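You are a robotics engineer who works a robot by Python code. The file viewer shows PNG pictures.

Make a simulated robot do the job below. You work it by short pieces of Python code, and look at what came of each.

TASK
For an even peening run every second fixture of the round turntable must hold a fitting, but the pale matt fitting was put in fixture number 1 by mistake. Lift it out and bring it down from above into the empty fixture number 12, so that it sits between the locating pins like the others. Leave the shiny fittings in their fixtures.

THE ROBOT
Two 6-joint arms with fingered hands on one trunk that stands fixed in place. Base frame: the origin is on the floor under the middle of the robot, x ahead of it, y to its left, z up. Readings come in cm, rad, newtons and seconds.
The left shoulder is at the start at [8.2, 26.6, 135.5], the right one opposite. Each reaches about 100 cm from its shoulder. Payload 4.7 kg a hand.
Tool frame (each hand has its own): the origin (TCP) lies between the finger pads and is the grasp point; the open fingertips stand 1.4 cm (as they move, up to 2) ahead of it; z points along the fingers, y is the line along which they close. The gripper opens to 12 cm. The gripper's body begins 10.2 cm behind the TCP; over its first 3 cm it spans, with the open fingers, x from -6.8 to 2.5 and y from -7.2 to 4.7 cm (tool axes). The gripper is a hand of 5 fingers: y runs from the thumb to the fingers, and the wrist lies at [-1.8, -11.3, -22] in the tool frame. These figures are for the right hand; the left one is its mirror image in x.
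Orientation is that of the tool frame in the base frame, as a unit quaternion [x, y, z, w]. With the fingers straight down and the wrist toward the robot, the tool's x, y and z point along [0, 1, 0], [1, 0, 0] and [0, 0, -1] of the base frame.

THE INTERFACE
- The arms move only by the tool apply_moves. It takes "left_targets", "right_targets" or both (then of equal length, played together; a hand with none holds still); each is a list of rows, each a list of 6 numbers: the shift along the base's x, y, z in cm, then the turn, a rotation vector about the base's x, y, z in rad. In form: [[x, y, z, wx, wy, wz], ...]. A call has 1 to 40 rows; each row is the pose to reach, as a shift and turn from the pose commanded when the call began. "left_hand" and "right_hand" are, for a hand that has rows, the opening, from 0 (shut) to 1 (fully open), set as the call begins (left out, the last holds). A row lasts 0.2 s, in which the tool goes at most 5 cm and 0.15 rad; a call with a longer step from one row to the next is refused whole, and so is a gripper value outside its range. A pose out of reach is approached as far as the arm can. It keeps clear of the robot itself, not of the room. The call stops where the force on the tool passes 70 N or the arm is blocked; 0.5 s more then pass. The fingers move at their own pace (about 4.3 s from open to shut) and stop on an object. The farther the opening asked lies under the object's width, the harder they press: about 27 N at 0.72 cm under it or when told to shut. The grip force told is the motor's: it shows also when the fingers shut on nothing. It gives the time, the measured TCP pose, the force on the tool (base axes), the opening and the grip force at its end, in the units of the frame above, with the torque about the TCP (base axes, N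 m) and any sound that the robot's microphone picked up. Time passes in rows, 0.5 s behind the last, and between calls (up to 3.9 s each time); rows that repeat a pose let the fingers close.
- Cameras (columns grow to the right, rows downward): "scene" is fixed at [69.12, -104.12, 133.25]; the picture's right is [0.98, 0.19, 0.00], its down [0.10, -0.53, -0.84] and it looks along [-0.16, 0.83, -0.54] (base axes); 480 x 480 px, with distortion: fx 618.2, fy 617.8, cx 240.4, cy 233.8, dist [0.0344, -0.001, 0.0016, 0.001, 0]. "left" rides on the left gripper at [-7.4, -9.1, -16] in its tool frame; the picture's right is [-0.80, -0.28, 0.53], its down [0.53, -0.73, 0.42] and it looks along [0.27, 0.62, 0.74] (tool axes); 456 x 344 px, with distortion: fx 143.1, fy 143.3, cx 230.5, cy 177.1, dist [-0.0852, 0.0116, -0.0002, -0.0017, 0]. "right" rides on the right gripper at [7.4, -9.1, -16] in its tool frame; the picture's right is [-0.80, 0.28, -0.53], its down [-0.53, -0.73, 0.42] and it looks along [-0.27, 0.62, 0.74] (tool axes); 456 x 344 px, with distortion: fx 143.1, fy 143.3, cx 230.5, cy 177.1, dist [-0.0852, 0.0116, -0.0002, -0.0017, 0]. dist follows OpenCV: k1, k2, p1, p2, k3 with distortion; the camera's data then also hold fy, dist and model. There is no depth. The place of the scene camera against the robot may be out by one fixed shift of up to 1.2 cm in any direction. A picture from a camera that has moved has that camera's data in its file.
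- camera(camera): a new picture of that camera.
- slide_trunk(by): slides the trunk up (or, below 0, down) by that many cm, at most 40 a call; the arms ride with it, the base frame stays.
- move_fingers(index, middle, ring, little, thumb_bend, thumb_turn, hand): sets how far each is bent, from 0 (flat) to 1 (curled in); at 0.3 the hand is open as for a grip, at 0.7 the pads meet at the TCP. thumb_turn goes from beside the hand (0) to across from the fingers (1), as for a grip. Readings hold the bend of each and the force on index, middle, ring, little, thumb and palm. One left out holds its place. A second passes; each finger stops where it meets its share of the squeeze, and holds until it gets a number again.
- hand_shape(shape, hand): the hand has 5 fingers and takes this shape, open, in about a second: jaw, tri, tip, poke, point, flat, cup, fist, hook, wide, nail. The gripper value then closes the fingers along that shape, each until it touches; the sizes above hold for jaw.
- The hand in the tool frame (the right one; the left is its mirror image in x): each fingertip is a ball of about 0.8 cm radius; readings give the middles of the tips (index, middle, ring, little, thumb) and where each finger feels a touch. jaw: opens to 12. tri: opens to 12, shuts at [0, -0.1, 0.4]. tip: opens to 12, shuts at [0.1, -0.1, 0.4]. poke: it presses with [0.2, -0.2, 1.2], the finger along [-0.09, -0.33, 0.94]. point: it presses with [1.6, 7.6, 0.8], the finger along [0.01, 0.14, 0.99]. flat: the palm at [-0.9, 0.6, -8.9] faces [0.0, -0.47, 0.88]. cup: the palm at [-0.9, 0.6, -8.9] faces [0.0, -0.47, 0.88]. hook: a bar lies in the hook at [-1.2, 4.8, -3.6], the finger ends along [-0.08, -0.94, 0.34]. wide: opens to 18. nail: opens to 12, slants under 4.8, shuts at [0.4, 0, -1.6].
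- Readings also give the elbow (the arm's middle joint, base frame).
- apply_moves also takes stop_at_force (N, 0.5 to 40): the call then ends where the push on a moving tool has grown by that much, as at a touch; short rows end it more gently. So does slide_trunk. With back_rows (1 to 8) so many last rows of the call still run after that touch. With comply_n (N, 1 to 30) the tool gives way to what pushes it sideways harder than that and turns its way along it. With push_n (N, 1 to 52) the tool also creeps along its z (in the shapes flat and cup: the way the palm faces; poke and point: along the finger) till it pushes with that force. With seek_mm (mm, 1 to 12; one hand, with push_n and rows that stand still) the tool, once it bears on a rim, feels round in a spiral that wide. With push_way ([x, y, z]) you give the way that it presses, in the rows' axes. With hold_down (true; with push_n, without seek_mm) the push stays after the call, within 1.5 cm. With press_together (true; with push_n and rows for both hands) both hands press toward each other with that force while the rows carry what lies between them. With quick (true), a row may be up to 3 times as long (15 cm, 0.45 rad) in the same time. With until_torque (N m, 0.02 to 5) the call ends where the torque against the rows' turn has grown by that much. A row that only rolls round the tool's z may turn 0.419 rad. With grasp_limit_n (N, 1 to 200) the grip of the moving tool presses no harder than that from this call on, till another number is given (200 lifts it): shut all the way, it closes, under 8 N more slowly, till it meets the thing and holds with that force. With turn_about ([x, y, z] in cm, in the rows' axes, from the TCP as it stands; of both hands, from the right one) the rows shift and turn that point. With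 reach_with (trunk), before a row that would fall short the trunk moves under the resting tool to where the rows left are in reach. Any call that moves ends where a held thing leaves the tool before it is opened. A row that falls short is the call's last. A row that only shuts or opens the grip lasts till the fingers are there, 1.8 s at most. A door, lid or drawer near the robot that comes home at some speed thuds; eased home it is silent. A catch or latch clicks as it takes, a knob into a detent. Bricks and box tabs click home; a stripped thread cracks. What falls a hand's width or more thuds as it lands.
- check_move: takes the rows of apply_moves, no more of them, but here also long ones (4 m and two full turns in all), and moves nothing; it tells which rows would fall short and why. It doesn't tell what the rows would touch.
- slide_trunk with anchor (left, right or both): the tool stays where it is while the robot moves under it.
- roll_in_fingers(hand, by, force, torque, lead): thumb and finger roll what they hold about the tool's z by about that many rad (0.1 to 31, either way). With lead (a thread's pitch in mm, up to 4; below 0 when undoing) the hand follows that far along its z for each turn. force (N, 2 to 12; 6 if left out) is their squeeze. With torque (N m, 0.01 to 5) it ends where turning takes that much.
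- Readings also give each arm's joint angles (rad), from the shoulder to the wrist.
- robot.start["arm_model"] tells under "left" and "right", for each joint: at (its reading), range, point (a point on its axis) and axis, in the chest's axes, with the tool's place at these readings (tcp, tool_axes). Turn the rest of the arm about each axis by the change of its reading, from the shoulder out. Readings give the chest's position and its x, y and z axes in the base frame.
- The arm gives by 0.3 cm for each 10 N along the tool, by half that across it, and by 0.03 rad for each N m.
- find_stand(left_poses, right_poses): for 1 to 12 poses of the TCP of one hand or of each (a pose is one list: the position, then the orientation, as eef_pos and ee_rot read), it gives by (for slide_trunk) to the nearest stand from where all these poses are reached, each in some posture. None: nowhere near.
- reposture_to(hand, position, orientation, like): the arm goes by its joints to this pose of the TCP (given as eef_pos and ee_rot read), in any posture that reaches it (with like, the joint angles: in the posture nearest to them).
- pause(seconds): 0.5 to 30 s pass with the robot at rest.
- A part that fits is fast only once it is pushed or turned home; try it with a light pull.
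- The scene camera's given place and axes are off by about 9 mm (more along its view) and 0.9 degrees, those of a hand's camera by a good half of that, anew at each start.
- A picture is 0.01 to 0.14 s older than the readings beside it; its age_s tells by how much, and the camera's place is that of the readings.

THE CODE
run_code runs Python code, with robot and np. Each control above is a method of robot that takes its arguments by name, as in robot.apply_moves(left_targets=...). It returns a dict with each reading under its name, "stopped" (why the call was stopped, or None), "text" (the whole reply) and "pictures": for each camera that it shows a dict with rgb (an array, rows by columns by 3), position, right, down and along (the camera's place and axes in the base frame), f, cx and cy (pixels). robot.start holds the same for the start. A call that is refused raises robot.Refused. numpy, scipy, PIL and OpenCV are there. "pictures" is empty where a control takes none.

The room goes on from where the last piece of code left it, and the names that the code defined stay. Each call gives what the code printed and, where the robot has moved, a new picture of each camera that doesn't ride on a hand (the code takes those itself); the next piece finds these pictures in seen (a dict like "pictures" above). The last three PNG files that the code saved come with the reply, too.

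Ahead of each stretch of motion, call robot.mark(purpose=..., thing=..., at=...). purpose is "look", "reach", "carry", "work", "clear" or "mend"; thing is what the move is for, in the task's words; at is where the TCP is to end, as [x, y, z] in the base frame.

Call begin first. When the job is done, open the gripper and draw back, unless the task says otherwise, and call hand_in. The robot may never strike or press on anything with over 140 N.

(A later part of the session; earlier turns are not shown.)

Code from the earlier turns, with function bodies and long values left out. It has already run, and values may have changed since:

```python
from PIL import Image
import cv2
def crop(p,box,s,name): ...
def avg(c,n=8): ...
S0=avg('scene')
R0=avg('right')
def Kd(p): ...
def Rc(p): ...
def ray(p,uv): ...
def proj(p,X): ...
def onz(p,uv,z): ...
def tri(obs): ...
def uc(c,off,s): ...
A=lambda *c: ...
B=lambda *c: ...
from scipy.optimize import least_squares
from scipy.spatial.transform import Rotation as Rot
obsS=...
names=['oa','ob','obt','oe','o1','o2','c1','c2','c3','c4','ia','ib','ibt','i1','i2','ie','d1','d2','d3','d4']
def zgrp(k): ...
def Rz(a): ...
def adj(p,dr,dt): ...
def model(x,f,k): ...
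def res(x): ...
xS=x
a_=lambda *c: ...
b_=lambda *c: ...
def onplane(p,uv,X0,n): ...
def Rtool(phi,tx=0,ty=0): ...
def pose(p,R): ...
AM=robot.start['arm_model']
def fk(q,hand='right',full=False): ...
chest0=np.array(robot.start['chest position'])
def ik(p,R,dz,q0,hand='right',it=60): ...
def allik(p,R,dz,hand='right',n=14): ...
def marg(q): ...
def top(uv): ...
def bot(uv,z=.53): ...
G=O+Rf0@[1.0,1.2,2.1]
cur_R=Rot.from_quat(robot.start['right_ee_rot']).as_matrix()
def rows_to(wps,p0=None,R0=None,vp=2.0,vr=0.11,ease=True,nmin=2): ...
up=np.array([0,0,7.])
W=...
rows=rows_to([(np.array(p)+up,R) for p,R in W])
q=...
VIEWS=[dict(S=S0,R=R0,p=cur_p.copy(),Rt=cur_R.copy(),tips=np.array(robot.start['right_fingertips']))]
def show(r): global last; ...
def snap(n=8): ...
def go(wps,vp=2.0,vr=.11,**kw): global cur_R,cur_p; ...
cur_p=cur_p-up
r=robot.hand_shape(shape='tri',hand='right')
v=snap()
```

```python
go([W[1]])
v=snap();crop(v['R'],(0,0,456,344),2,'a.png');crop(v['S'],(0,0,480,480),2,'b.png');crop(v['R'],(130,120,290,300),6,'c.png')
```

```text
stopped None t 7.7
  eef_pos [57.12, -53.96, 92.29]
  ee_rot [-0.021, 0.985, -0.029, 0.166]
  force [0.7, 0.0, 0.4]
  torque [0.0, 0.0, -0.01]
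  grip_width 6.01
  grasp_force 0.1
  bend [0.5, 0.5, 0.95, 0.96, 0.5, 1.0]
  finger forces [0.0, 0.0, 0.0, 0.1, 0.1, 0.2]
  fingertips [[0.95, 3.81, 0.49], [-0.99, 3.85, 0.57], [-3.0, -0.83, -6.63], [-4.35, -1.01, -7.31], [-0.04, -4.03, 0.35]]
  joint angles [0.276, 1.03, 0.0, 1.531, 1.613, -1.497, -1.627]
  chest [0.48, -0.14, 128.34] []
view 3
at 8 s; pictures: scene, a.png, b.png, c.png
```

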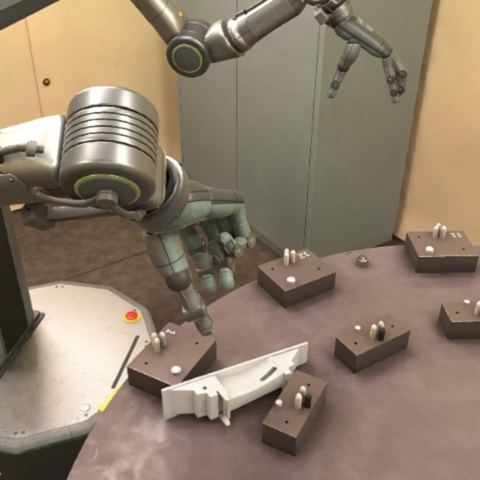

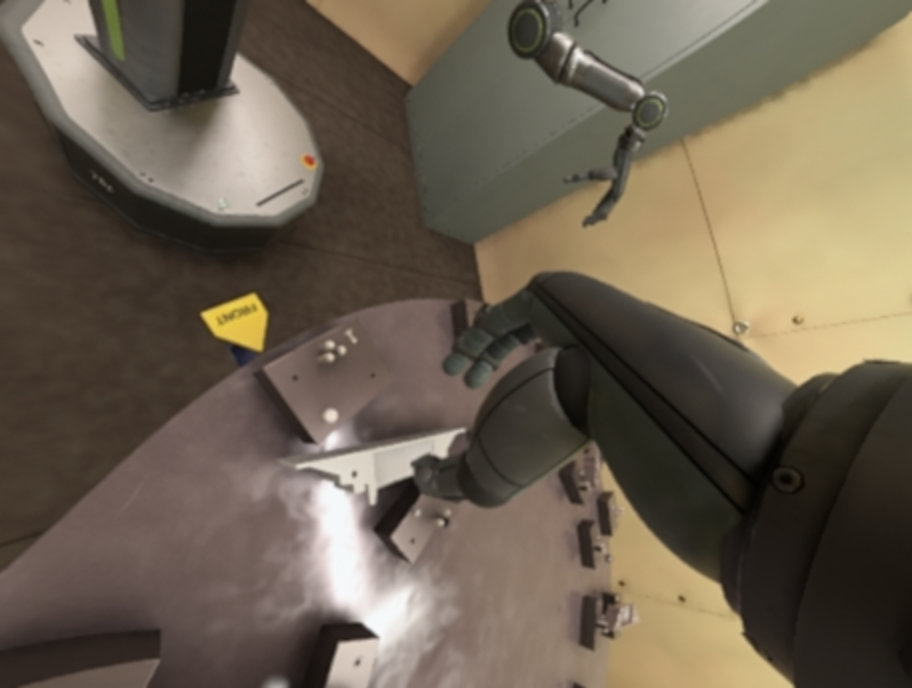

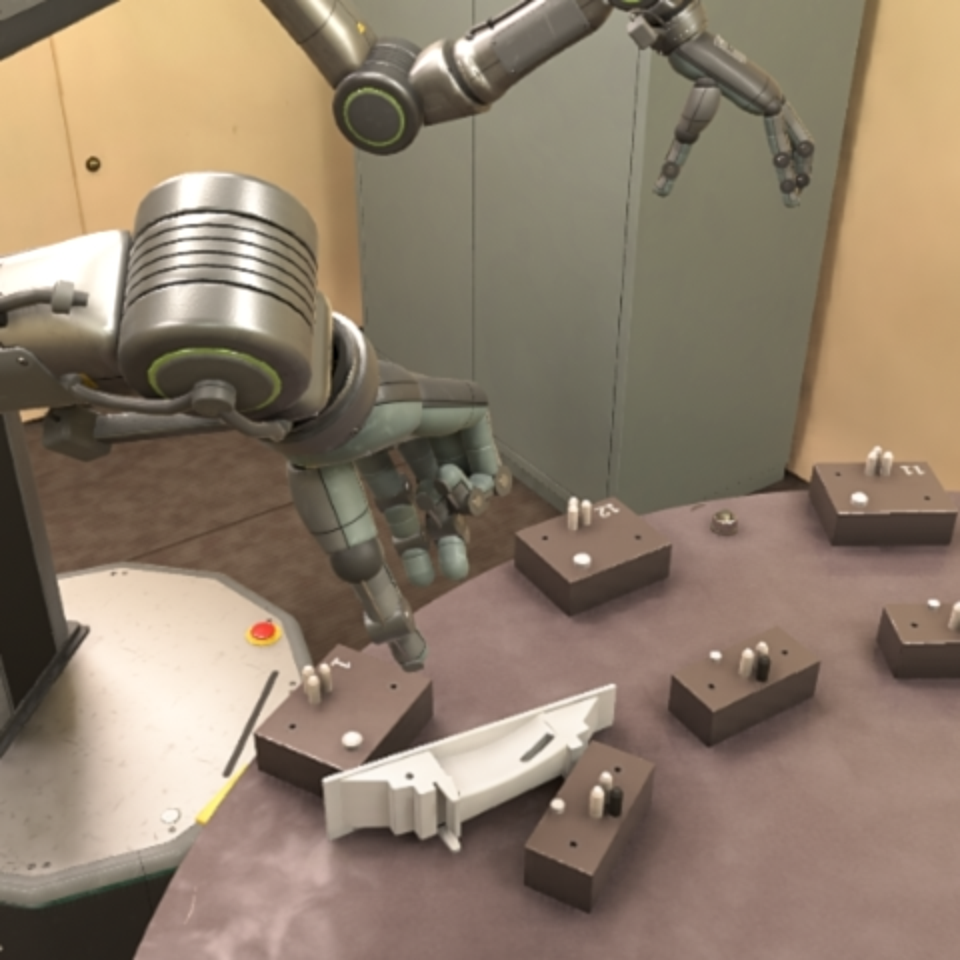

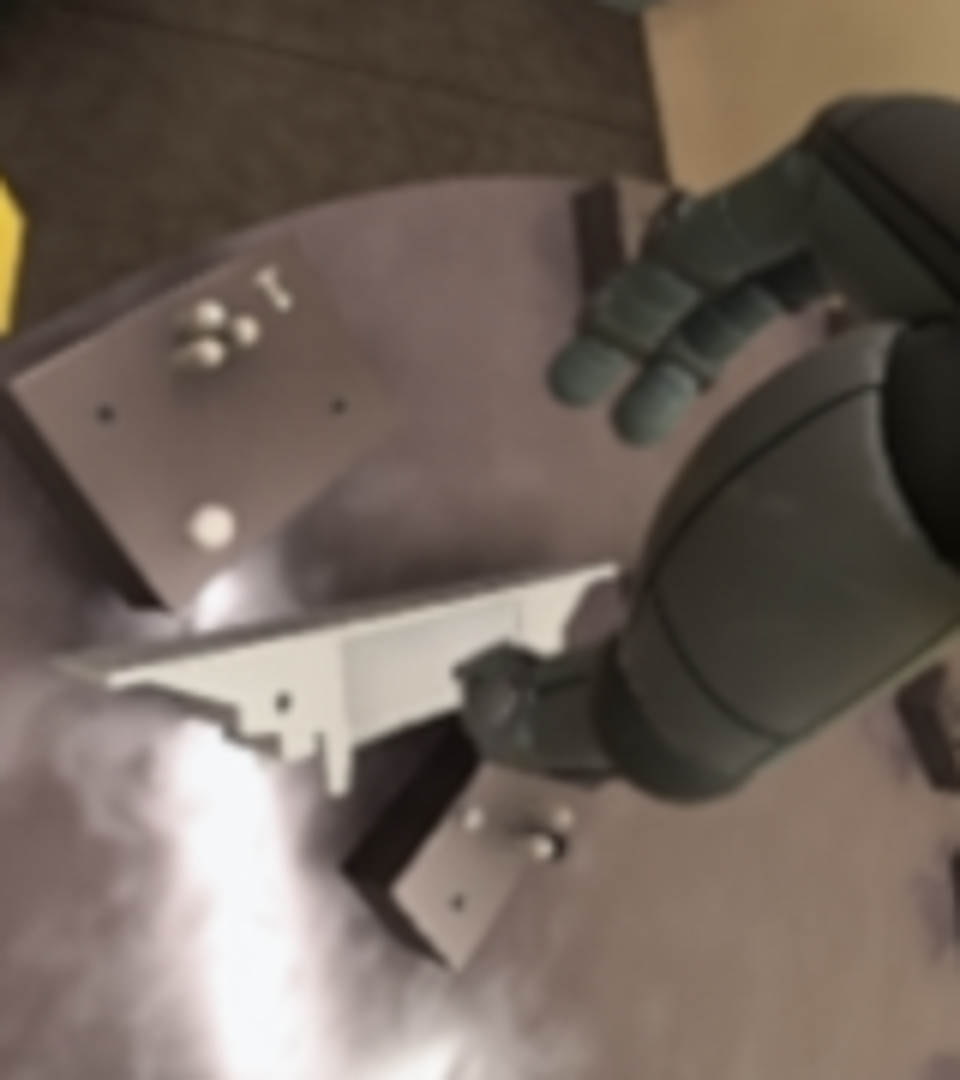

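```python
obsR=[]
def addR(vi,off,s,f,**k):
    for n,c in k.items(): obsR.append((vi,f,n,uc(c,off,s)))
addR(3,(130,120),6,1,oa=(105,413),ob=(338,405),obt=(212,527),oe=(209,314),o1=(209,352),o2=(245,329),c1=(10,383),c4=(175,612),ia=(458,903),ibt=(472,818),i1=(543,848),i2=(565,817),d1=(390,890),d4=(457,971),d1b=(341,870))
addR(3,(0,0),2,2,ib=(358,662))
addR(2,(150,180),10,1,oa=(247,647),ob=(418,347),obt=(437,610),oe=(238,481),o1=(279,511),o2=(285,448),c1=(143,738),c2=(178,255),c3=(490,275),c4=(483,692))
addR(2,(175,100),10,0,oa=(248,442),ob=(422,415),obt=(365,527),c1=(167,436),c4=(355,610),c1b=(122,478),c4b=(307,642))
addR(2,(175,100),10,-1,obt=(691,265),c1=(588,157),c4=(665,305),c4b=(620,340))
addR(1,(125,60),6,1,obt=(544,926),ob=(460,857),oa=(500,997))
addR(1,(125,60),6,0,obt=(296,545),oa=(216,557),ob=(268,465),ibt=(506,531),c1=(180,591),c4=(326,587))
addR(1,(125,60),6,-1,obt=(301,247),ibt=(485,338));addR(1,(125,60),6,-3,obt=(632,154))
for f,c in [(1,(354,746)),(0,(173,461)),(-1,(178,223)),(3,(784,831)),(-3,(445,127))]: addR(0,(135,70),5,f,obt=c)
free={'TB':[('S',a_(79,365)),(3,uc((110,680),(130,120),6)),(2,uc((507,838),(150,180),10))],
      'TS':[('S',b_(930,91)),(3,uc((615,568),(130,120),6)),(2,uc((812,130),(150,180),10))],
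      'H':[('S',a_(597,336)),(3,uc((283,702),(130,120),6))],
      'BB':[('S',a_(117,714)),(3,uc((52,660),(130,120),6))],
      'estop':[('S',A(58,74)),(3,uc((309,160),(0,0),2)),(2,uc((53,193),(0,0),2))]}
tipR=[(3,0,uc((579,376),(130,120),6)),(3,1,uc((641,416),(130,120),6))]
tipS=[(3,0,(419,571)),(3,1,(455,567)),(3,4,(411,654)),(2,4,(289,517)),(2,1,(423,484)),(2,0,(402,471)),(0,4,(89,226))]
def camR(vi,m,d=np.zeros(6)):
    v=VIEWS[vi];return adj(v['R'],v['Rt']@m[:3]+d[:3],v['Rt']@m[3:]+d[3:])
def bundle():
    vis=sorted({o[0] for o in obsR});nf=len(free)
    f0=np.ravel([tri([(S0 if a=='S' else VIEWS[a]['R'],b) for a,b in o])[0] for o in free.values()])
    x0=np.r_[xS[:50],np.zeros(12),f0,np.zeros(6*len(vis))]
    def un(x):
        S=adj(S0,x[50:53],x[53:56]);d=x[62+3*nf:].reshape(-1,6)
        c={vi:camR(vi,x[56:62],d[i]) for i,vi in enumerate(vis)};c['S']=S;return c,d
    def res(x):
        c,d=un(x);r=[(proj(c['S'],model(x,f,k))[0]-uv)/.3 for f,k,uv in obsS]
        r+=[(proj(c[vi],model(x,f,k))[0]-uv)/(.45 if k[0] in 'cd' else .25) for vi,f,k,uv in obsR]
        for X,o in zip(x[62:62+3*nf].reshape(-1,3),free.values()): r+=[(proj(c[a],X)[0]-b)/.45 for a,b in o]
        r+=[(proj(c[vi],VIEWS[vi]['p']+VIEWS[vi]['Rt']@VIEWS[vi]['tips'][j])[0]-uv)/.7 for vi,j,uv in tipR]
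        r+=[(proj(c['S'],VIEWS[vi]['p']+VIEWS[vi]['Rt']@VIEWS[vi]['tips'][j])[0]-uc(uv,(0,0),2))/1.5 for vi,j,uv in tipS]
        xy=x[10:50].reshape(-1,2);ix=names.index
        return np.r_[np.ravel(r),x[50:53]/.012,x[53:56]/.8,x[56:59]/.007,x[59:62]/.35,np.ravel(d/[.002,.002,.002,.05,.05,.05]),(xy[ix('o1'),1]+xy[ix('o2'),1]-xy[ix('i1'),1]-xy[ix('i2'),1])*1000]
    s=least_squares(res,x0,x_scale='jac',loss='soft_l1',f_scale=2);x=s.x
    sd=np.sqrt(np.diag(np.linalg.inv(s.jac.T@s.jac)))
    print('rms',np.sqrt(np.mean(s.fun**2)),'C',x[:3],sd[:3],'th',np.degrees(x[3]),np.degrees(sd[3]),'z',x[4:10])
    print('scene',np.degrees(x[50:53]),x[53:56],'hand',np.degrees(x[56:59]),x[59:62],sd[59:62])
    FP=dict(zip(free,x[62:62+3*nf].reshape(-1,3)));print(FP,sd[62:65])
    c,d=un(x);print(d*[57,57,57,1,1,1])
    n0=2*(len(obsS)+len(obsR));print(s.fun[n0:n0+2*(sum(map(len,free.values()))+len(tipR)+len(tipS))].reshape(-1,2).T)
    return x,c,FP
X,CAM,FP=bundle()
for k,v in zip(names,X[10:50].reshape(-1,2)):print(k,v,model(X,0,k))
```

```text
rms 0.8015285853414702 C [ 95.18 -67.06  83.15] [0.2 0.2 0.1] th 132.2037905326641 0.28402239653299427 z [ 0.44  0.43  1.74  1.82 -2.88  0.03]
scene [ 0.24 -0.18 -0.41] [ 0.57 -1.32  1.31] hand [-0.19 -0.66  0.09] [-0.51  0.04 -0.17] [0.1  0.1  0.11]
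{'TB': array([ 53.02, -60.65,  84.72]), 'TS': array([ 67.65, -48.65,  83.2 ]), 'H': array([ 57.36, -59.01,  84.2 ]), 'BB': array([ 53.06, -60.53,  80.05]), 'estop': array([18.83, 14.14, 28.43])} [0.08 0.09 0.12]
[[-0.06  0.02  0.01 -0.01 -0.   -0.01]
 [ 0.02  0.   -0.02  0.01  0.   -0.01]
 [ 0.   -0.04  0.03  0.01 -0.01  0.01]
 [ 0.    0.02 -0.01 -0.01 -0.    0.01]]
[[ 0.11 -0.74  0.17 -0.15 -0.13  0.19  0.01 -0.02  0.44 -0.66  0.81 -0.29 -1.    0.35 -0.41  1.08 -0.23 -0.26 -0.67 -0.27  0.51 -0.49]
 [-0.26  0.31 -0.77  0.06  0.29 -0.56 -0.01  0.   -0.23  0.01 -0.52  0.71  0.85  0.71  0.48  0.57  0.07 -1.23 -0.56 -0.22  0.36  0.04]]
oa [46.96  3.  ] [ 61.41 -34.29  83.15]
ob [43.59 -2.68] [ 67.88 -32.97  83.15]
obt [43.13  2.56] [ 64.31 -36.83  83.6 ]
oe [47.82  0.04] [ 63.02 -31.66  84.9 ]
o1 [47.03  0.63] [ 63.12 -32.64  84.9 ]
o2 [47.04 -0.54] [ 63.98 -31.85  84.9 ]
c1 [48.63  4.46] [ 59.21 -34.03  83.15]
c2 [48.65 -4.36] [ 65.73 -28.09  83.15]
c3 [41.78 -4.28] [ 70.29 -33.24  83.15]
c4 [41.82  4.42] [ 63.82 -39.05  83.15]
ia [29.02  3.09] [ 73.39 -47.64  83.19]
ib [29.03 -2.85] [ 77.79 -43.64  83.19]
ibt [30.76  1.34] [ 73.52 -45.18  83.58]
i1 [28.85  0.62] [ 75.34 -46.1   84.98]
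i2 [28.85 -0.53] [ 76.19 -45.34  84.98]
ie [27.97  0.12] [ 76.3  -46.42  84.98]
d1 [31.16  4.37] [ 71.01 -46.91  83.19]
d2 [31.19 -4.23] [ 77.36 -41.11  83.19]
d3 [27.35 -4.29] [ 79.98 -43.92  83.19]
d4 [27.32  4.37] [ 73.59 -49.75  83.19]
at 8 s; pictures: none, as the robot has not moved
```

```python
def fitframe():
    zt=X[2]+X[8];u=FP['TB']-FP['TS'];u[2]=0;L=np.linalg.norm(u);u/=L
    O=(FP['TB']+FP['TS'])/2;O[2]=zt;return O,np.c_[u,np.cross([0,0,1],u),[0,0,1]],np.degrees(np.arctan2(u[1],u[0]))%360,L
O1,Rf1,hd,L=fitframe();print(O1,hd,L)
G=O1+Rf1@[.8,1.34,2.03];RG=Rtool(hd-90,2,-22);print(G)
hov=(G+[0,0,5.5],Rtool(hd-90-3,4,-22))
c=robot.check_move(right_targets=rows_to([hov,(G+[0,0,3],RG),(G,RG)]));print(c['text'])
print(ik(G,RG,-7,last['right_joint angles'],it=200),ik(G+[0,0,3],RG,-7,last['right_joint angles'],it=200),ik(*hov,-7,last['right_joint angles'],it=200))
if 'every row' in c['text']:
    robot.mark(purpose='reach',thing='pale matt fitting',at=[float(v) for v in G])
    go([hov],right_hand=0.41)
    v=snap();crop(v['R'],(0,0,456,344),2,'a.png');crop(v['S'],(0,0,480,480),2,'b.png');crop(v['R'],(100,110,290,300),6,'c.png')
```

```text
[ 60.33 -54.65  80.27] 219.38220087277398 18.92671748947558
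[ 60.57 -56.19  82.3 ]
every row is in reach
right fingertips at the last pose, as now bent (base frame): [[57.3, -53.7, 81.5], [58.7, -52.5, 82.2], [60.8, -56.4, 89.7], [61.6, -55.9, 90.9], [62.9, -59.2, 82.2]]
(array([ 0.62,  0.79,  0.  ,  0.73,  1.29, -1.92, -2.68]), np.float64(2.9245015481212776e-05)) (array([ 0.62,  0.82,  0.  ,  0.82,  1.34, -1.96, -2.6 ]), np.float64(5.658760784961224e-06)) (array([ 0.57,  0.86,  0.  ,  0.97,  1.41, -1.93, -2.47]), np.float64(7.775257687968456e-06))
stopped None t 9.7
  eef_pos [60.3, -56.25, 88.01]
  ee_rot [-0.312, 0.93, 0.028, 0.193]
  force [-0.2, -0.3, 0.0]
  torque [-0.01, 0.04, 0.0]
  grip_width 4.75
  grasp_force 0.1
  bend [0.54, 0.54, 0.95, 0.96, 0.55, 1.0]
  finger forces [0.0, 0.0, 0.0, 0.0, 0.1, 0.1]
  fingertips [[1.02, 3.23, 0.5], [-0.98, 3.32, 0.52], [-3.06, -0.96, -6.57], [-4.35, -1.01, -7.31], [-0.03, -3.42, 0.44]]
  joint angles [0.541, 0.878, 0.0, 1.016, 1.443, -1.925, -2.442]
  chest [0.52, -0.13, 128.33] []
view 4
at 10 s; pictures: scene, a.png, b.png, c.png
```

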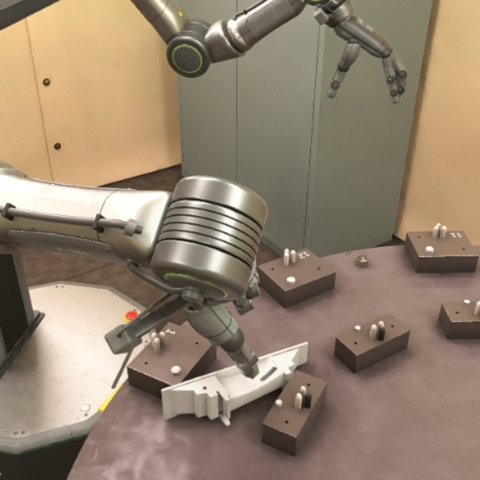

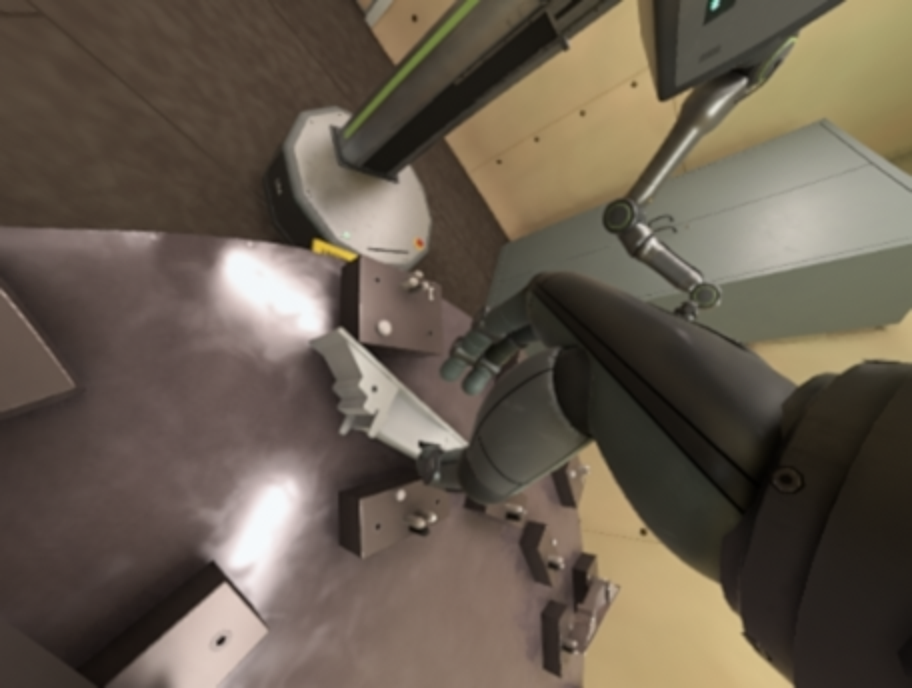

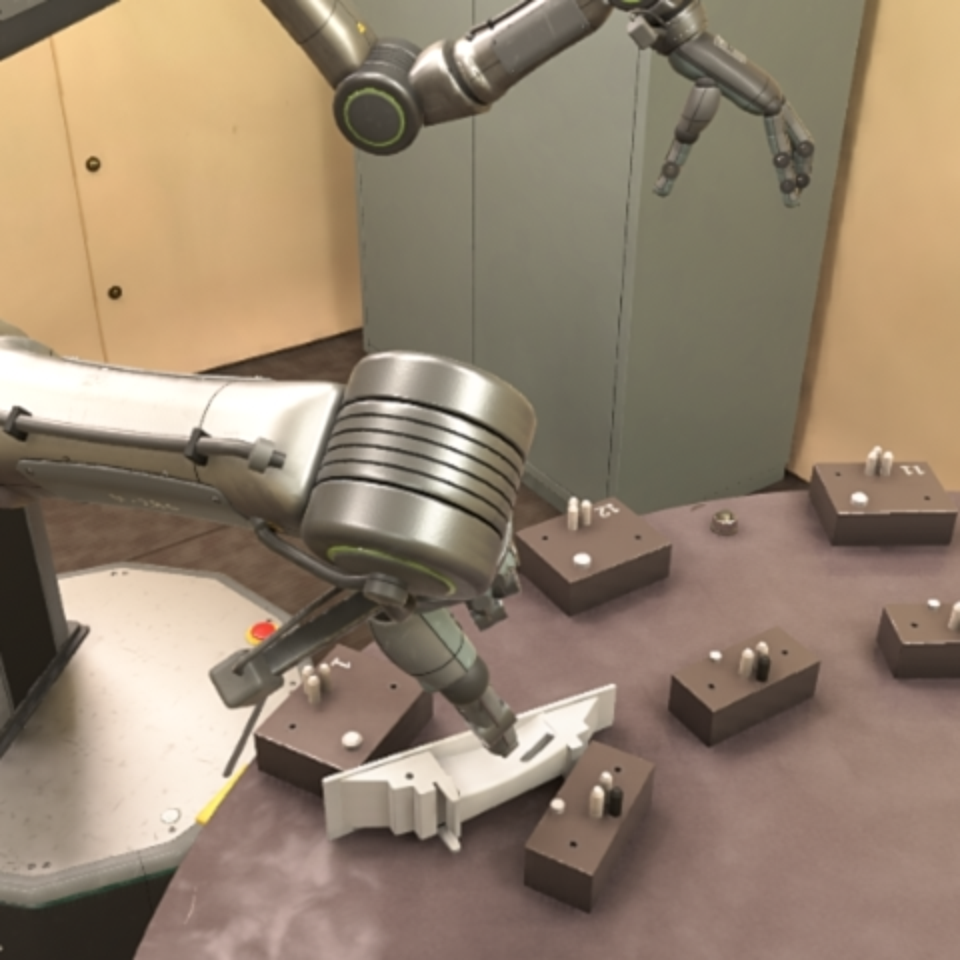

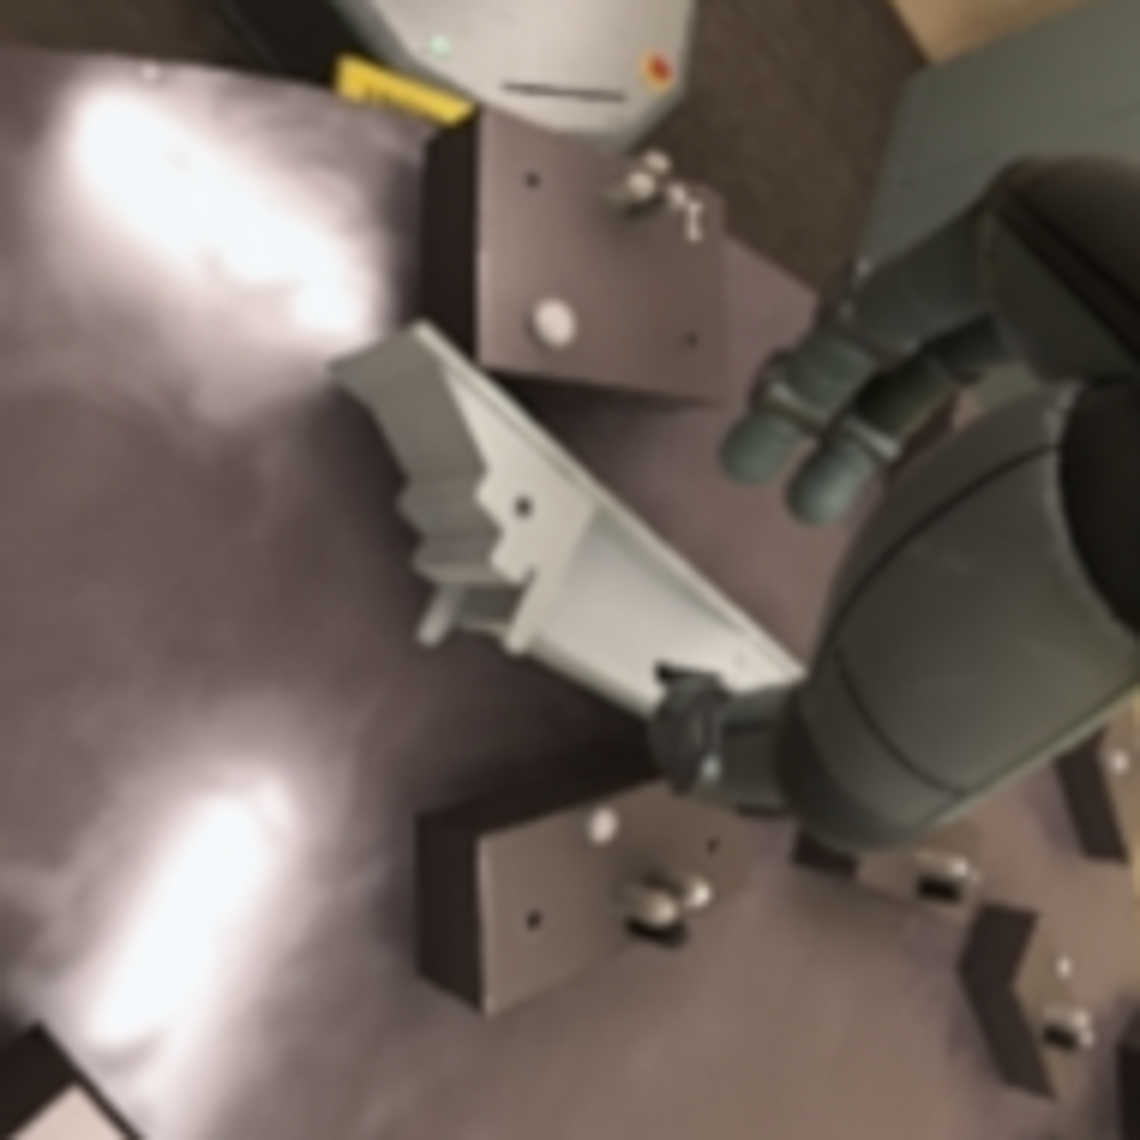

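```python
o4=((100,110),6)
addR(4,*o4,1,oa=(532,180),ob=(690,339),obt=(554,323),oe=(656,162),o1=(644,183),c1=(478,108),c4=(479,367),ia=(534,919),ib=(713,845),ibt=(603,826),i1=(661,909),i2=(697,893),d1=(479,836),d4=(487,1017),d1b=(415,819),d4b=(418,973))
addR(4,*o4,-1,obt=(1120,762),ibt=(1064,966))
addR(4,(0,0),2,2,ib=(221,640))
free['TB'].append((4,uc((420,323),*o4)));free['H'].append((4,uc((523,507),*o4)));free['BB'].append((4,uc((331,365),*o4)));free['estop'].append((4,uc((658,69),*o4)))
tipR+=[(4,0,uc((751,454),*o4)),(4,1,uc((816,495),*o4))];tipS.append((4,4,(503,740)))
X,CAM,FP=bundle()
O1,Rf1,hd,L=fitframe();print(O1,hd,L)
def loc(Xw): return (Xw-O1)@Rf1
o3=((130,120),6)
for n,o in [('fin',[('S',a_(860,490)),(4,uc((505,648),*o4)),(3,uc((331,797),*o3))]),('P5',[('S',a_(503,415)),(4,uc((474,491),*o4))]),('P7',[('S',a_(662,445)),(4,uc((489,561),*o4))]),('P7b',[('S',a_(668,720)),(4,uc((411,563),*o4))]),('P5b',[('S',a_(512,692)),(4,uc((395,505),*o4))]),('tab',[('S',a_(878,775)),(4,uc((426,638),*o4))])]:
    Xw,e=tri([(CAM[a],b) for a,b in o]);print(n,loc(Xw),e)
for vv in [2.6,2.8,3.0]:
    print(vv,'S',[loc(onplane(CAM['S'],x,O1+Rf1@[0,vv,0],Rf1[:,1])) for x in (a_(915,462),a_(1075,405),b_(400,600))],'V3',[loc(onplane(CAM[3],uc(x,*o3),O1+Rf1@[0,vv,0],Rf1[:,1])) for x in [(360,748),(440,716)]])
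print([loc(onz(CAM[3],uc(x,*o3),O1[2]+2.3)) for x in [(360,748),(440,716)]],[loc(onz(CAM[4],uc(x,*o4),O1[2]+.5)) for x in [(550,665),(630,710)]])
```

```text
rms 0.8199341490953317 C [ 95.37 -67.1   83.09] [0.16 0.18 0.08] th 132.15699785303673 0.2598325372259429 z [ 0.45  0.45  1.74  1.82 -2.89  0.04]
scene [ 0.23 -0.21 -0.39] [ 0.64 -1.49  1.45] hand [-0.21 -0.63  0.06] [-0.54  0.02 -0.26] [0.08 0.09 0.1 ]
{'TB': array([ 53.04, -60.68,  84.69]), 'TS': array([ 67.73, -48.64,  83.15]), 'H': array([ 57.41, -59.05,  84.15]), 'BB': array([ 53.09, -60.55,  79.99]), 'estop': array([18.49, 14.89, 27.59])} [0.06 0.07 0.1 ]
[[-0.06  0.03  0.02 -0.02  0.   -0.  ]
 [ 0.04  0.03 -0.02  0.01  0.01 -0.02]
 [-0.01 -0.02  0.02  0.01 -0.01  0.  ]
 [-0.04  0.02 -0.02  0.   -0.02 -0.03]
 [ 0.12  0.04  0.02 -0.02  0.02  0.06]]
[[-0.13 -0.66  0.16 -0.72 -0.14 -0.13  0.19  0.11  0.04 -0.17  0.64 -0.26 -1.14  0.61 -0.22 -1.03  0.98  0.22 -0.56  0.03 -0.39  0.89 -0.47 -0.48
  -0.71 -0.46  0.35 -0.24 -0.21]
 [-0.88  0.05 -0.84  0.62  0.06  0.28 -0.55 -0.08  0.03 -0.12 -0.65 -0.31 -0.04 -0.22  0.73  0.84  0.13  0.5   0.26  0.6  -0.17  0.41 -0.08 -1.48
  -0.68 -0.28  0.31  0.24 -1.07]]
[ 60.38 -54.66  80.2 ] 219.35144511091573 18.998801287008636
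fin [3.84 4.31 3.94] [array([0.2, 0.3]), array([-0. , -0.5]), array([0.3, 0.2])]
P5 [6.21 1.84 3.8 ] [array([-0.1,  0.1]), array([0.1, 0. ])]
P7 [5.17 2.98 3.98] [array([-0. ,  0.1]), array([0.1, 0. ])]
P7b [5.15 2.94 0.38] [array([ 0.1, -0.1]), array([-0.1, -0.1])]
P5b [6.29 2.   0.42] [array([ 0.1, -0.1]), array([-0.1, -0. ])]
tab [3.65 4.21 0.09] [array([ 0.1, -0.1]), array([-0.1, -0. ])]
2.6 S [array([2.4 , 2.6 , 1.96]), array([0.7 , 2.6 , 1.83]), array([-1.75,  2.6 ,  1.99])] V3 [array([4.23, 2.6 , 6.09]), array([1.32, 2.6 , 5.54])]
2.8 S [array([2.51, 2.8 , 2.21]), array([0.81, 2.8 , 2.08]), array([-1.63,  2.8 ,  2.23])] V3 [array([3.82, 2.8 , 5.43]), array([0.81, 2.8 , 4.86])]
3.0 S [array([2.61, 3.  , 2.45]), array([0.93, 3.  , 2.33]), array([-1.5 ,  3.  ,  2.48])] V3 [array([3.41, 3.  , 4.77]), array([0.3 , 3.  , 4.18])]
[array([1.88, 3.74, 2.3 ]), array([-1.11,  3.55,  2.3 ])] [array([0.18, 3.24, 0.5 ]), array([-3.1 ,  3.11,  0.5 ])]
at 10 s; pictures: none, as the robot has not moved
```

```python
def ortho(cam,O,Rf,z,ur=(-11,11),vr=(-1.5,5.5),s=50):
    uu,vv=np.meshgrid(np.arange(ur[1],ur[0],-1/s),np.arange(vr[0],vr[1],1/s))
    Xw=O+np.c_[uu.ravel(),vv.ravel(),np.full(uu.size,z)]@Rf.T
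    m=proj(cam,Xw).reshape(*uu.shape,2).astype(np.float32);im=cv2.remap(cam['rgb'],m[...,0],m[...,1],cv2.INTER_CUBIC)
    for a in range(int(ur[0]),int(ur[1])+1):
        for b in range(int(vr[0]),int(vr[1])+1): cv2.circle(im,(int((ur[1]-a)*s),int((b-vr[0])*s)),2,(255,0,0) if a and b else (0,0,255),-1)
    return im
Image.fromarray(np.vstack([ortho(CAM[k],O1,Rf1,2.8) for k in ['S',3,4]])).save('a.png')
Image.fromarray(np.vstack([ortho(CAM[k],O1,Rf1,2.8) for k in [0,1,2]])).save('b.png')
crop(VIEWS[4]['R'],(148,158,238,238),12,'c.png')
print([loc(CAM[k]['position']) for k in CAM])
```

```text
[array([ 10.74, -23.82,  47.  ]), array([ 10.66, -23.84,  40.06]), array([ 13.08, -16.48,  31.99]), array([16.38, -3.33, 25.71]), array([14.08,  8.65, 20.83]), array([25.05, 45.35, 54.5 ])]
at 10 s; pictures: a.png, b.png, c.png
```

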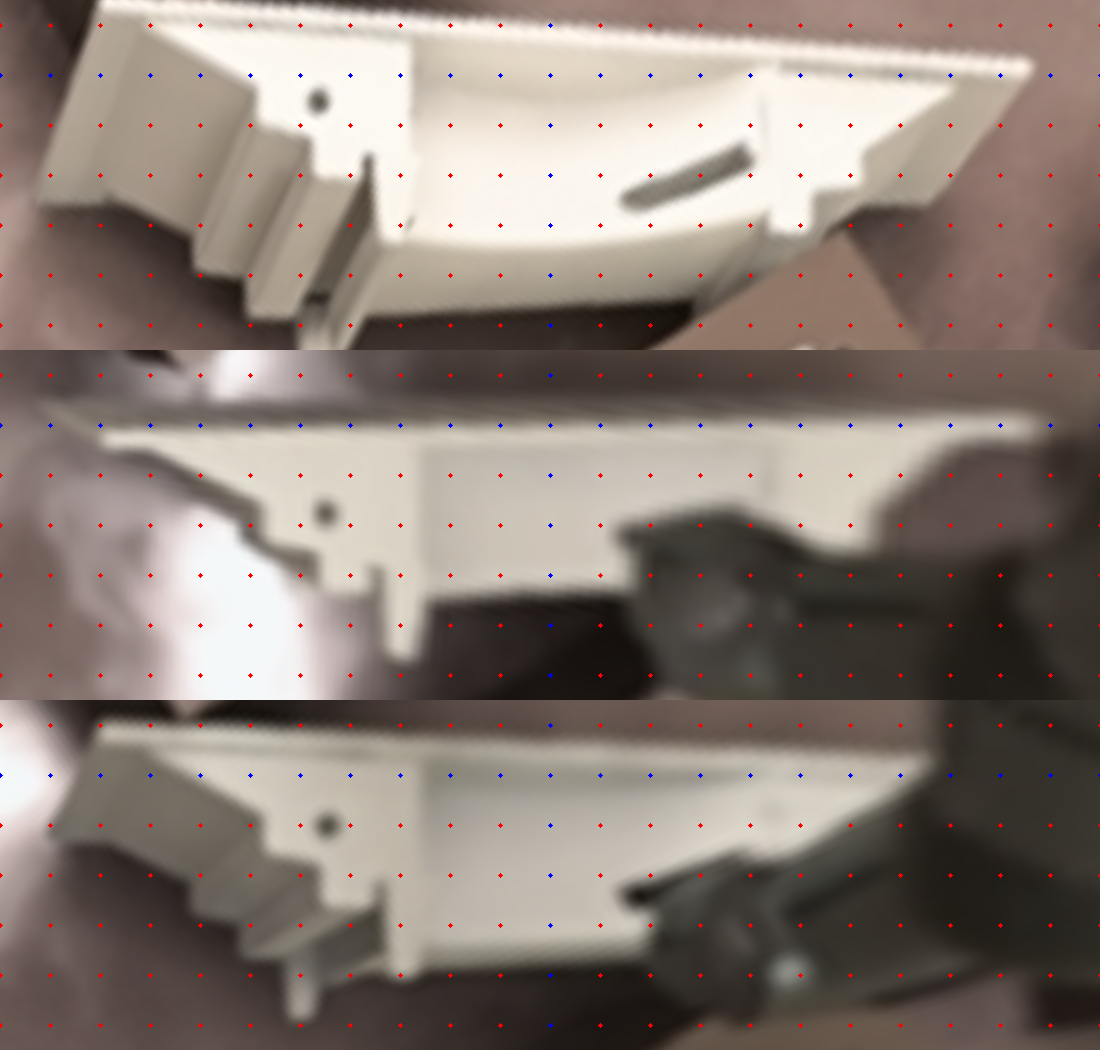

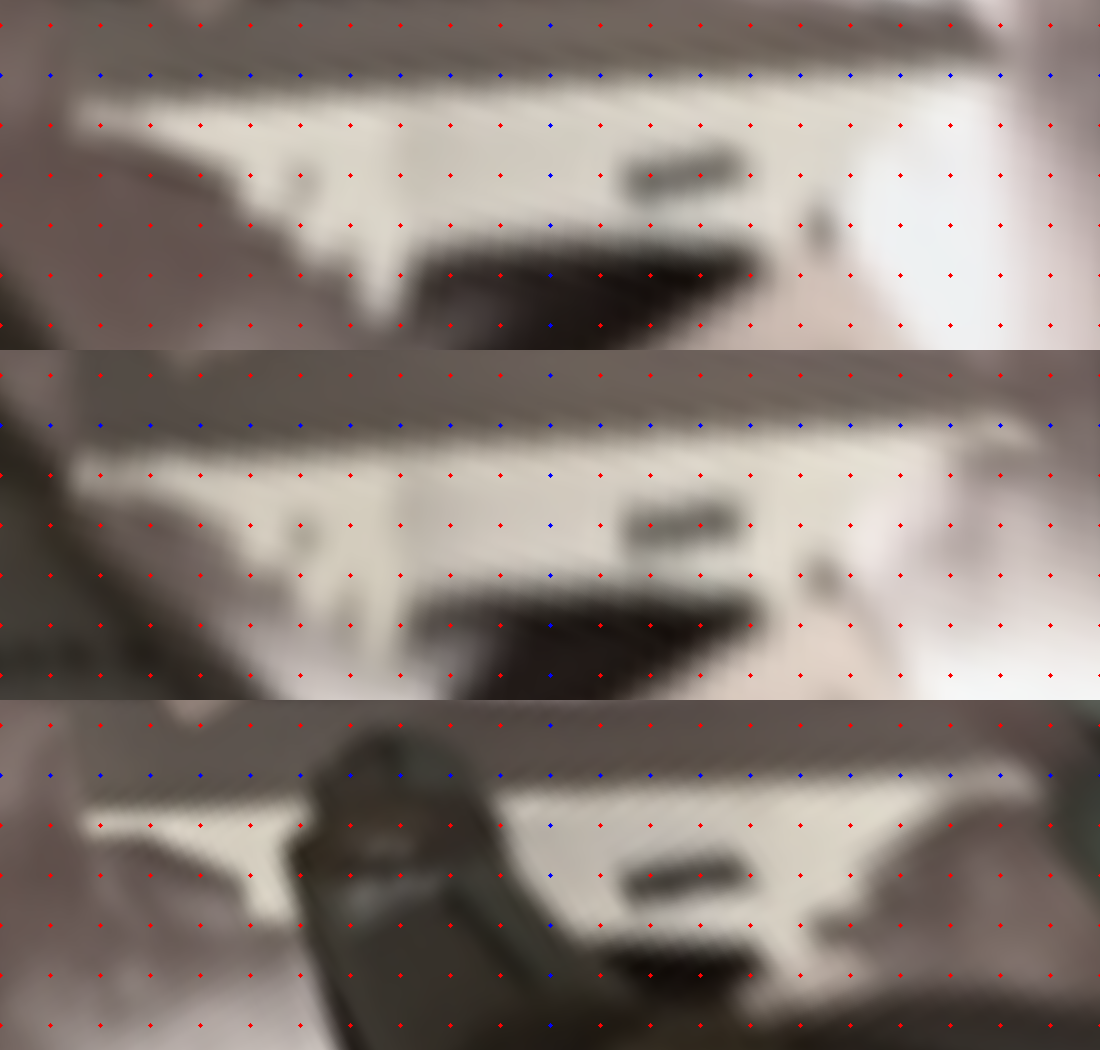

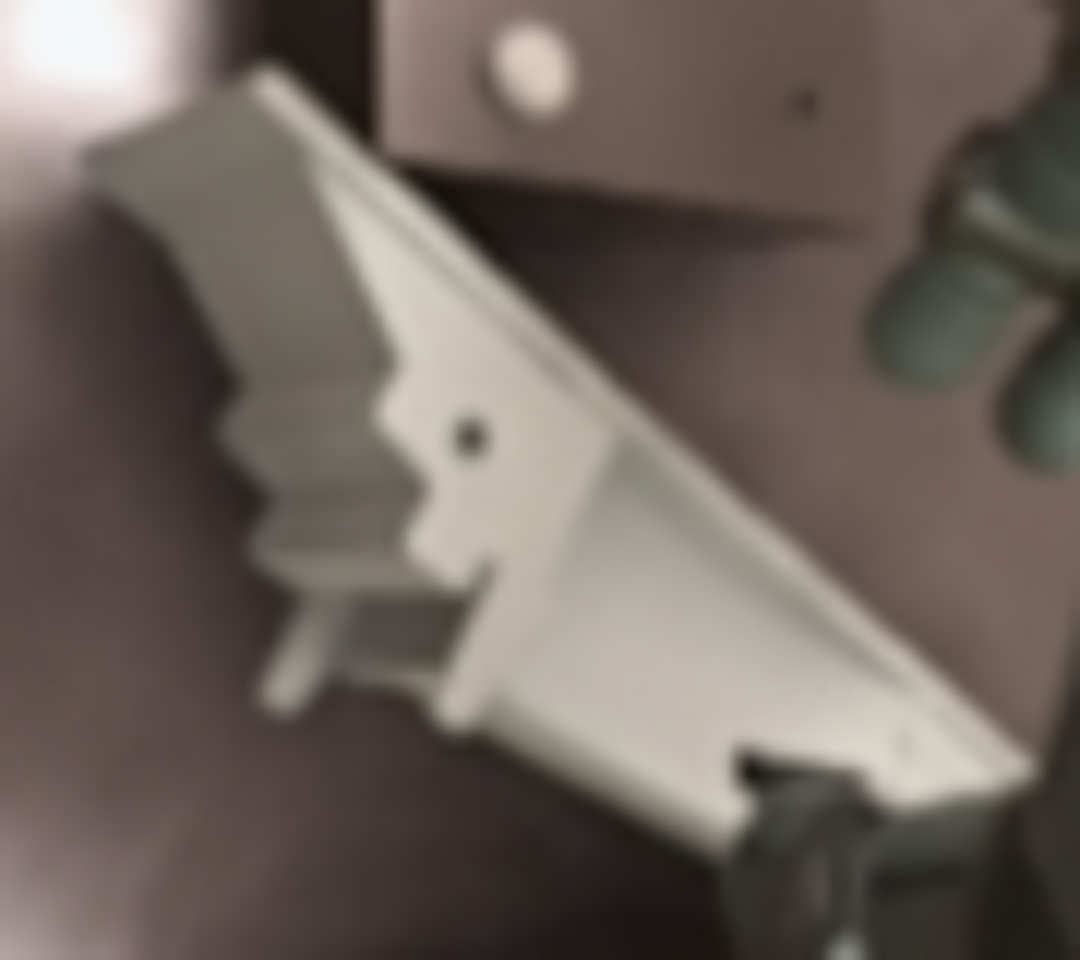

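```python
def meas(): return np.array(last['right_eef_pos']),Rot.from_quat(last['right_ee_rot']).as_matrix()
def rebase():
    global cur_p,cur_R
    p,R=meas();print('offset',p-cur_p,np.degrees(Rot.from_matrix(R@cur_R.T).as_rotvec()));cur_p,cur_R=p,R
rebase()
G=O1+Rf1@[.75,1.58,2.22];RG=Rtool(hd-90,2.5,-22);print(G)
robot.mark(purpose='reach',thing='pale matt fitting',at=[float(v) for v in G])
r=go([(G+[0,0,3.3],RG),(G,RG)],vp=.6,vr=.03,stop_at_force=6)
p,R=meas();print(loc(p),loc(p+np.array(last['right_fingertips'])@R.T),np.degrees(Rot.from_matrix(R@RG.T).as_rotvec()))
v=snap();crop(v['S'],(130,280,350,480),4,'b.png');crop(v['R'],(130,120,290,290),6,'c.png')
```

```text
offset [-0.27 -0.06  0.21] [ 0.16 -0.08 -0.05]
[ 60.8  -56.36  82.42]
stopped None t 13.2
  eef_pos [60.75, -56.39, 82.41]
  ee_rot [-0.336, 0.923, 0.045, 0.184]
  force [-0.4, -0.3, -0.1]
  torque [0.02, -0.01, 0.0]
  grip_width 4.75
  grasp_force 0.0
  bend [0.54, 0.54, 0.95, 0.96, 0.55, 1.0]
  finger forces [0.0, 0.0, 0.1, 0.1, 0.0, 0.0]
  fingertips [[1.02, 3.23, 0.5], [-0.98, 3.32, 0.52], [-3.06, -0.96, -6.57], [-4.35, -1.01, -7.31], [-0.03, -3.42, 0.44]]
  joint angles [0.607, 0.801, 0.0, 0.771, 1.297, -1.922, -2.66]
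  chest [0.53, -0.12, 128.33] []
[0.81 1.57 2.21] [[ 1.59 -1.62  1.24]
 [-0.28 -1.74  1.95]
 [ 0.4   2.24  9.48]
 [-0.53  2.24 10.64]
 [ 0.61  5.01  1.95]] [-0.05  0.33  0.2 ]
view 5
at 13 s; pictures: scene, b.png, c.png
```

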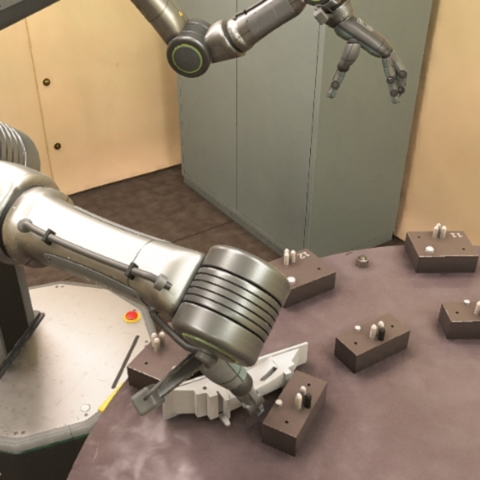

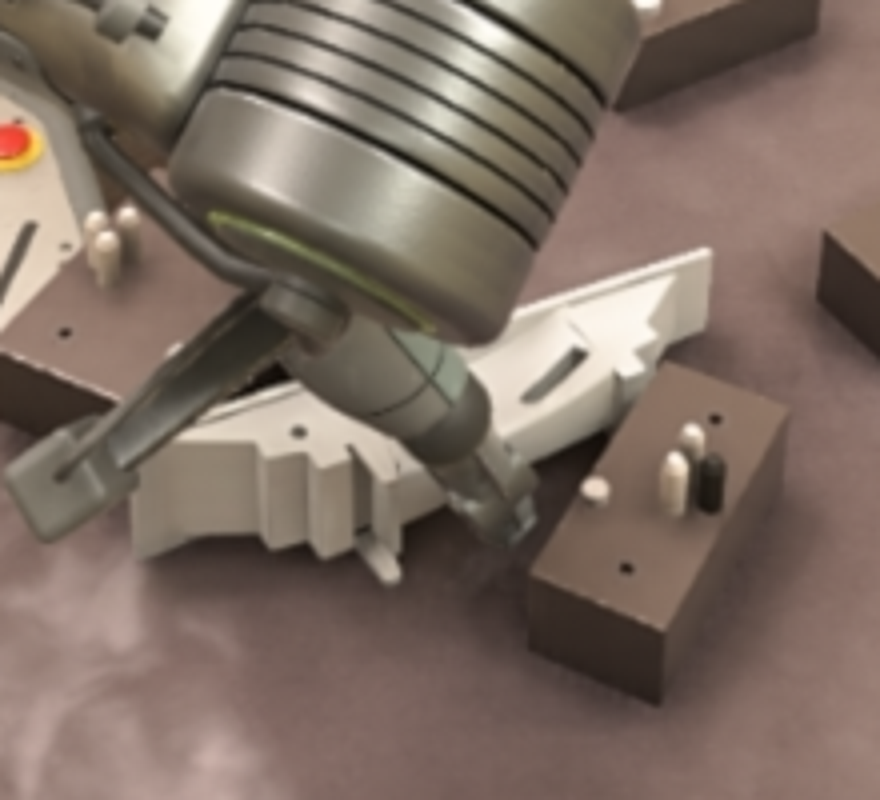

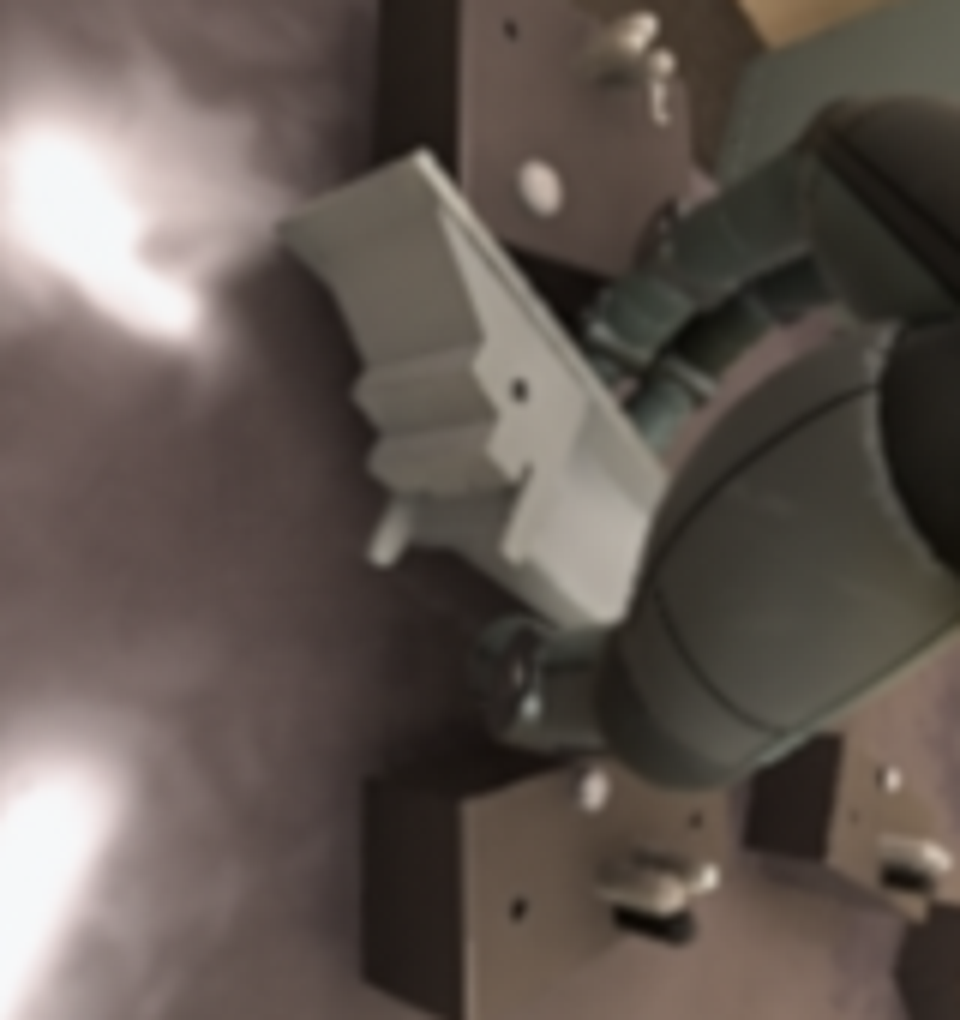

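```python
r=robot.apply_moves(right_targets=[[0]*6],right_hand=0.0,grasp_limit_n=22);show(r);print(r['text'])
p,R=meas();print(loc(p),loc(p+np.array(last['right_fingertips'])@R.T))
v=snap();crop(v['S'],(130,280,350,480),4,'b.png');crop(v['R'],(130,120,290,290),6,'c.png')
```

```text
stopped None t 14.8
  eef_pos [60.75, -56.4, 82.38]
  ee_rot [-0.336, 0.923, 0.045, 0.183]
  force [0.4, -1.4, -0.1]
  torque [-0.02, 0.05, 0.03]
  grip_width 2.95
  grasp_force 22.2
  bend [0.6, 0.61, 0.99, 0.99, 0.59, 1.0]
  finger forces [10.5, 9.0, 0.1, 0.1, 19.9, 0.1]
  fingertips [[1.02, 2.29, 0.56], [-1.02, 2.21, 0.36], [-2.83, -0.82, -7.19], [-4.31, -0.93, -7.83], [-0.02, -2.54, 0.3]]
  joint angles [0.609, 0.801, 0.0, 0.77, 1.295, -1.922, -2.662]
  chest [0.59, -0.24, 128.37] [('right_touch', [[1.08, 1.66, 0.56], [-0.99, 1.68, 0.33], None, None, [0.01, -1.86, 0.3]])]
time_s: 14.8
left_eef_pos: [72.8, 26.58, 88.22]
left_ee_rot: [0.707, 0.707, 0.001, -0.002]
left_force: [0.7, 1.3, -0.6]
left_mean force: [0.08, 0.22, 0.01]
left_torque: [-0.02, -0.01, -0.01]
left_grip_width: 11.99
left_grasp_force: 0.0
left_shape: jaw
left_bend: [0.3, 0.3, 0.3, 0.3, 0.3, 0.97]
left_finger forces: [0.1, 0.0, 0.0, 0.0, 0.0, 0.1]
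left_fingertips: [[-0.74, 6.8, 0.46], [1.34, 6.8, 0.48], [3.3, 6.95, -0.08], [5.12, 6.74, -2.16], [0.02, -6.92, 0.33]]
left_joint angles: [0.545, 0.215, 0.0, 1.665, 0.154, -1.541, 0.169]
left_elbow: [32.61, 33.49, 94.41]
right_eef_pos: [60.75, -56.4, 82.38]
right_ee_rot: [-0.336, 0.923, 0.045, 0.183]
right_force: [0.4, -1.4, -0.1]
right_mean force: [0.0, -0.34, 0.18]
right_torque: [-0.02, 0.05, 0.03]
right_grip_width: 2.95
right_grasp_force: 22.2
right_shape: tri
right_bend: [0.6, 0.61, 0.99, 0.99, 0.59, 1.0]
right_finger forces: [10.5, 9.0, 0.1, 0.1, 19.9, 0.1]
right_fingertips: [[1.02, 2.29, 0.56], [-1.02, 2.21, 0.36], [-2.83, -0.82, -7.19], [-4.31, -0.93, -7.83], [-0.02, -2.54, 0.3]]
right_touch: [[1.08, 1.66, 0.56], [-0.99, 1.68, 0.33], -, -, [0.01, -1.86, 0.3]]
right_joint angles: [0.609, 0.801, 0.0, 0.77, 1.295, -1.922, -2.662]
right_elbow: [32.44, -54.68, 107.12]
right joints allow a turn about the tool's z of: [4.538, -0.349]
trunk travel left (down, up): [-75.9, 18.1]
chest position: [0.59, -0.24, 128.37]
chest axes: [[1.0, 0.0, -0.0045], [0.0, 1.0, 0.0015], [0.0045, -0.0015, 1.0]]
[0.82 1.58 2.18] [[ 1.57 -0.67  1.19]
 [-0.25 -0.63  2.13]
 [ 0.83  2.09  9.93]
 [-0.31  2.15 11.08]
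 [ 0.68  4.13  2.01]]
view 6
at 15 s; pictures: scene, b.png, c.png
```

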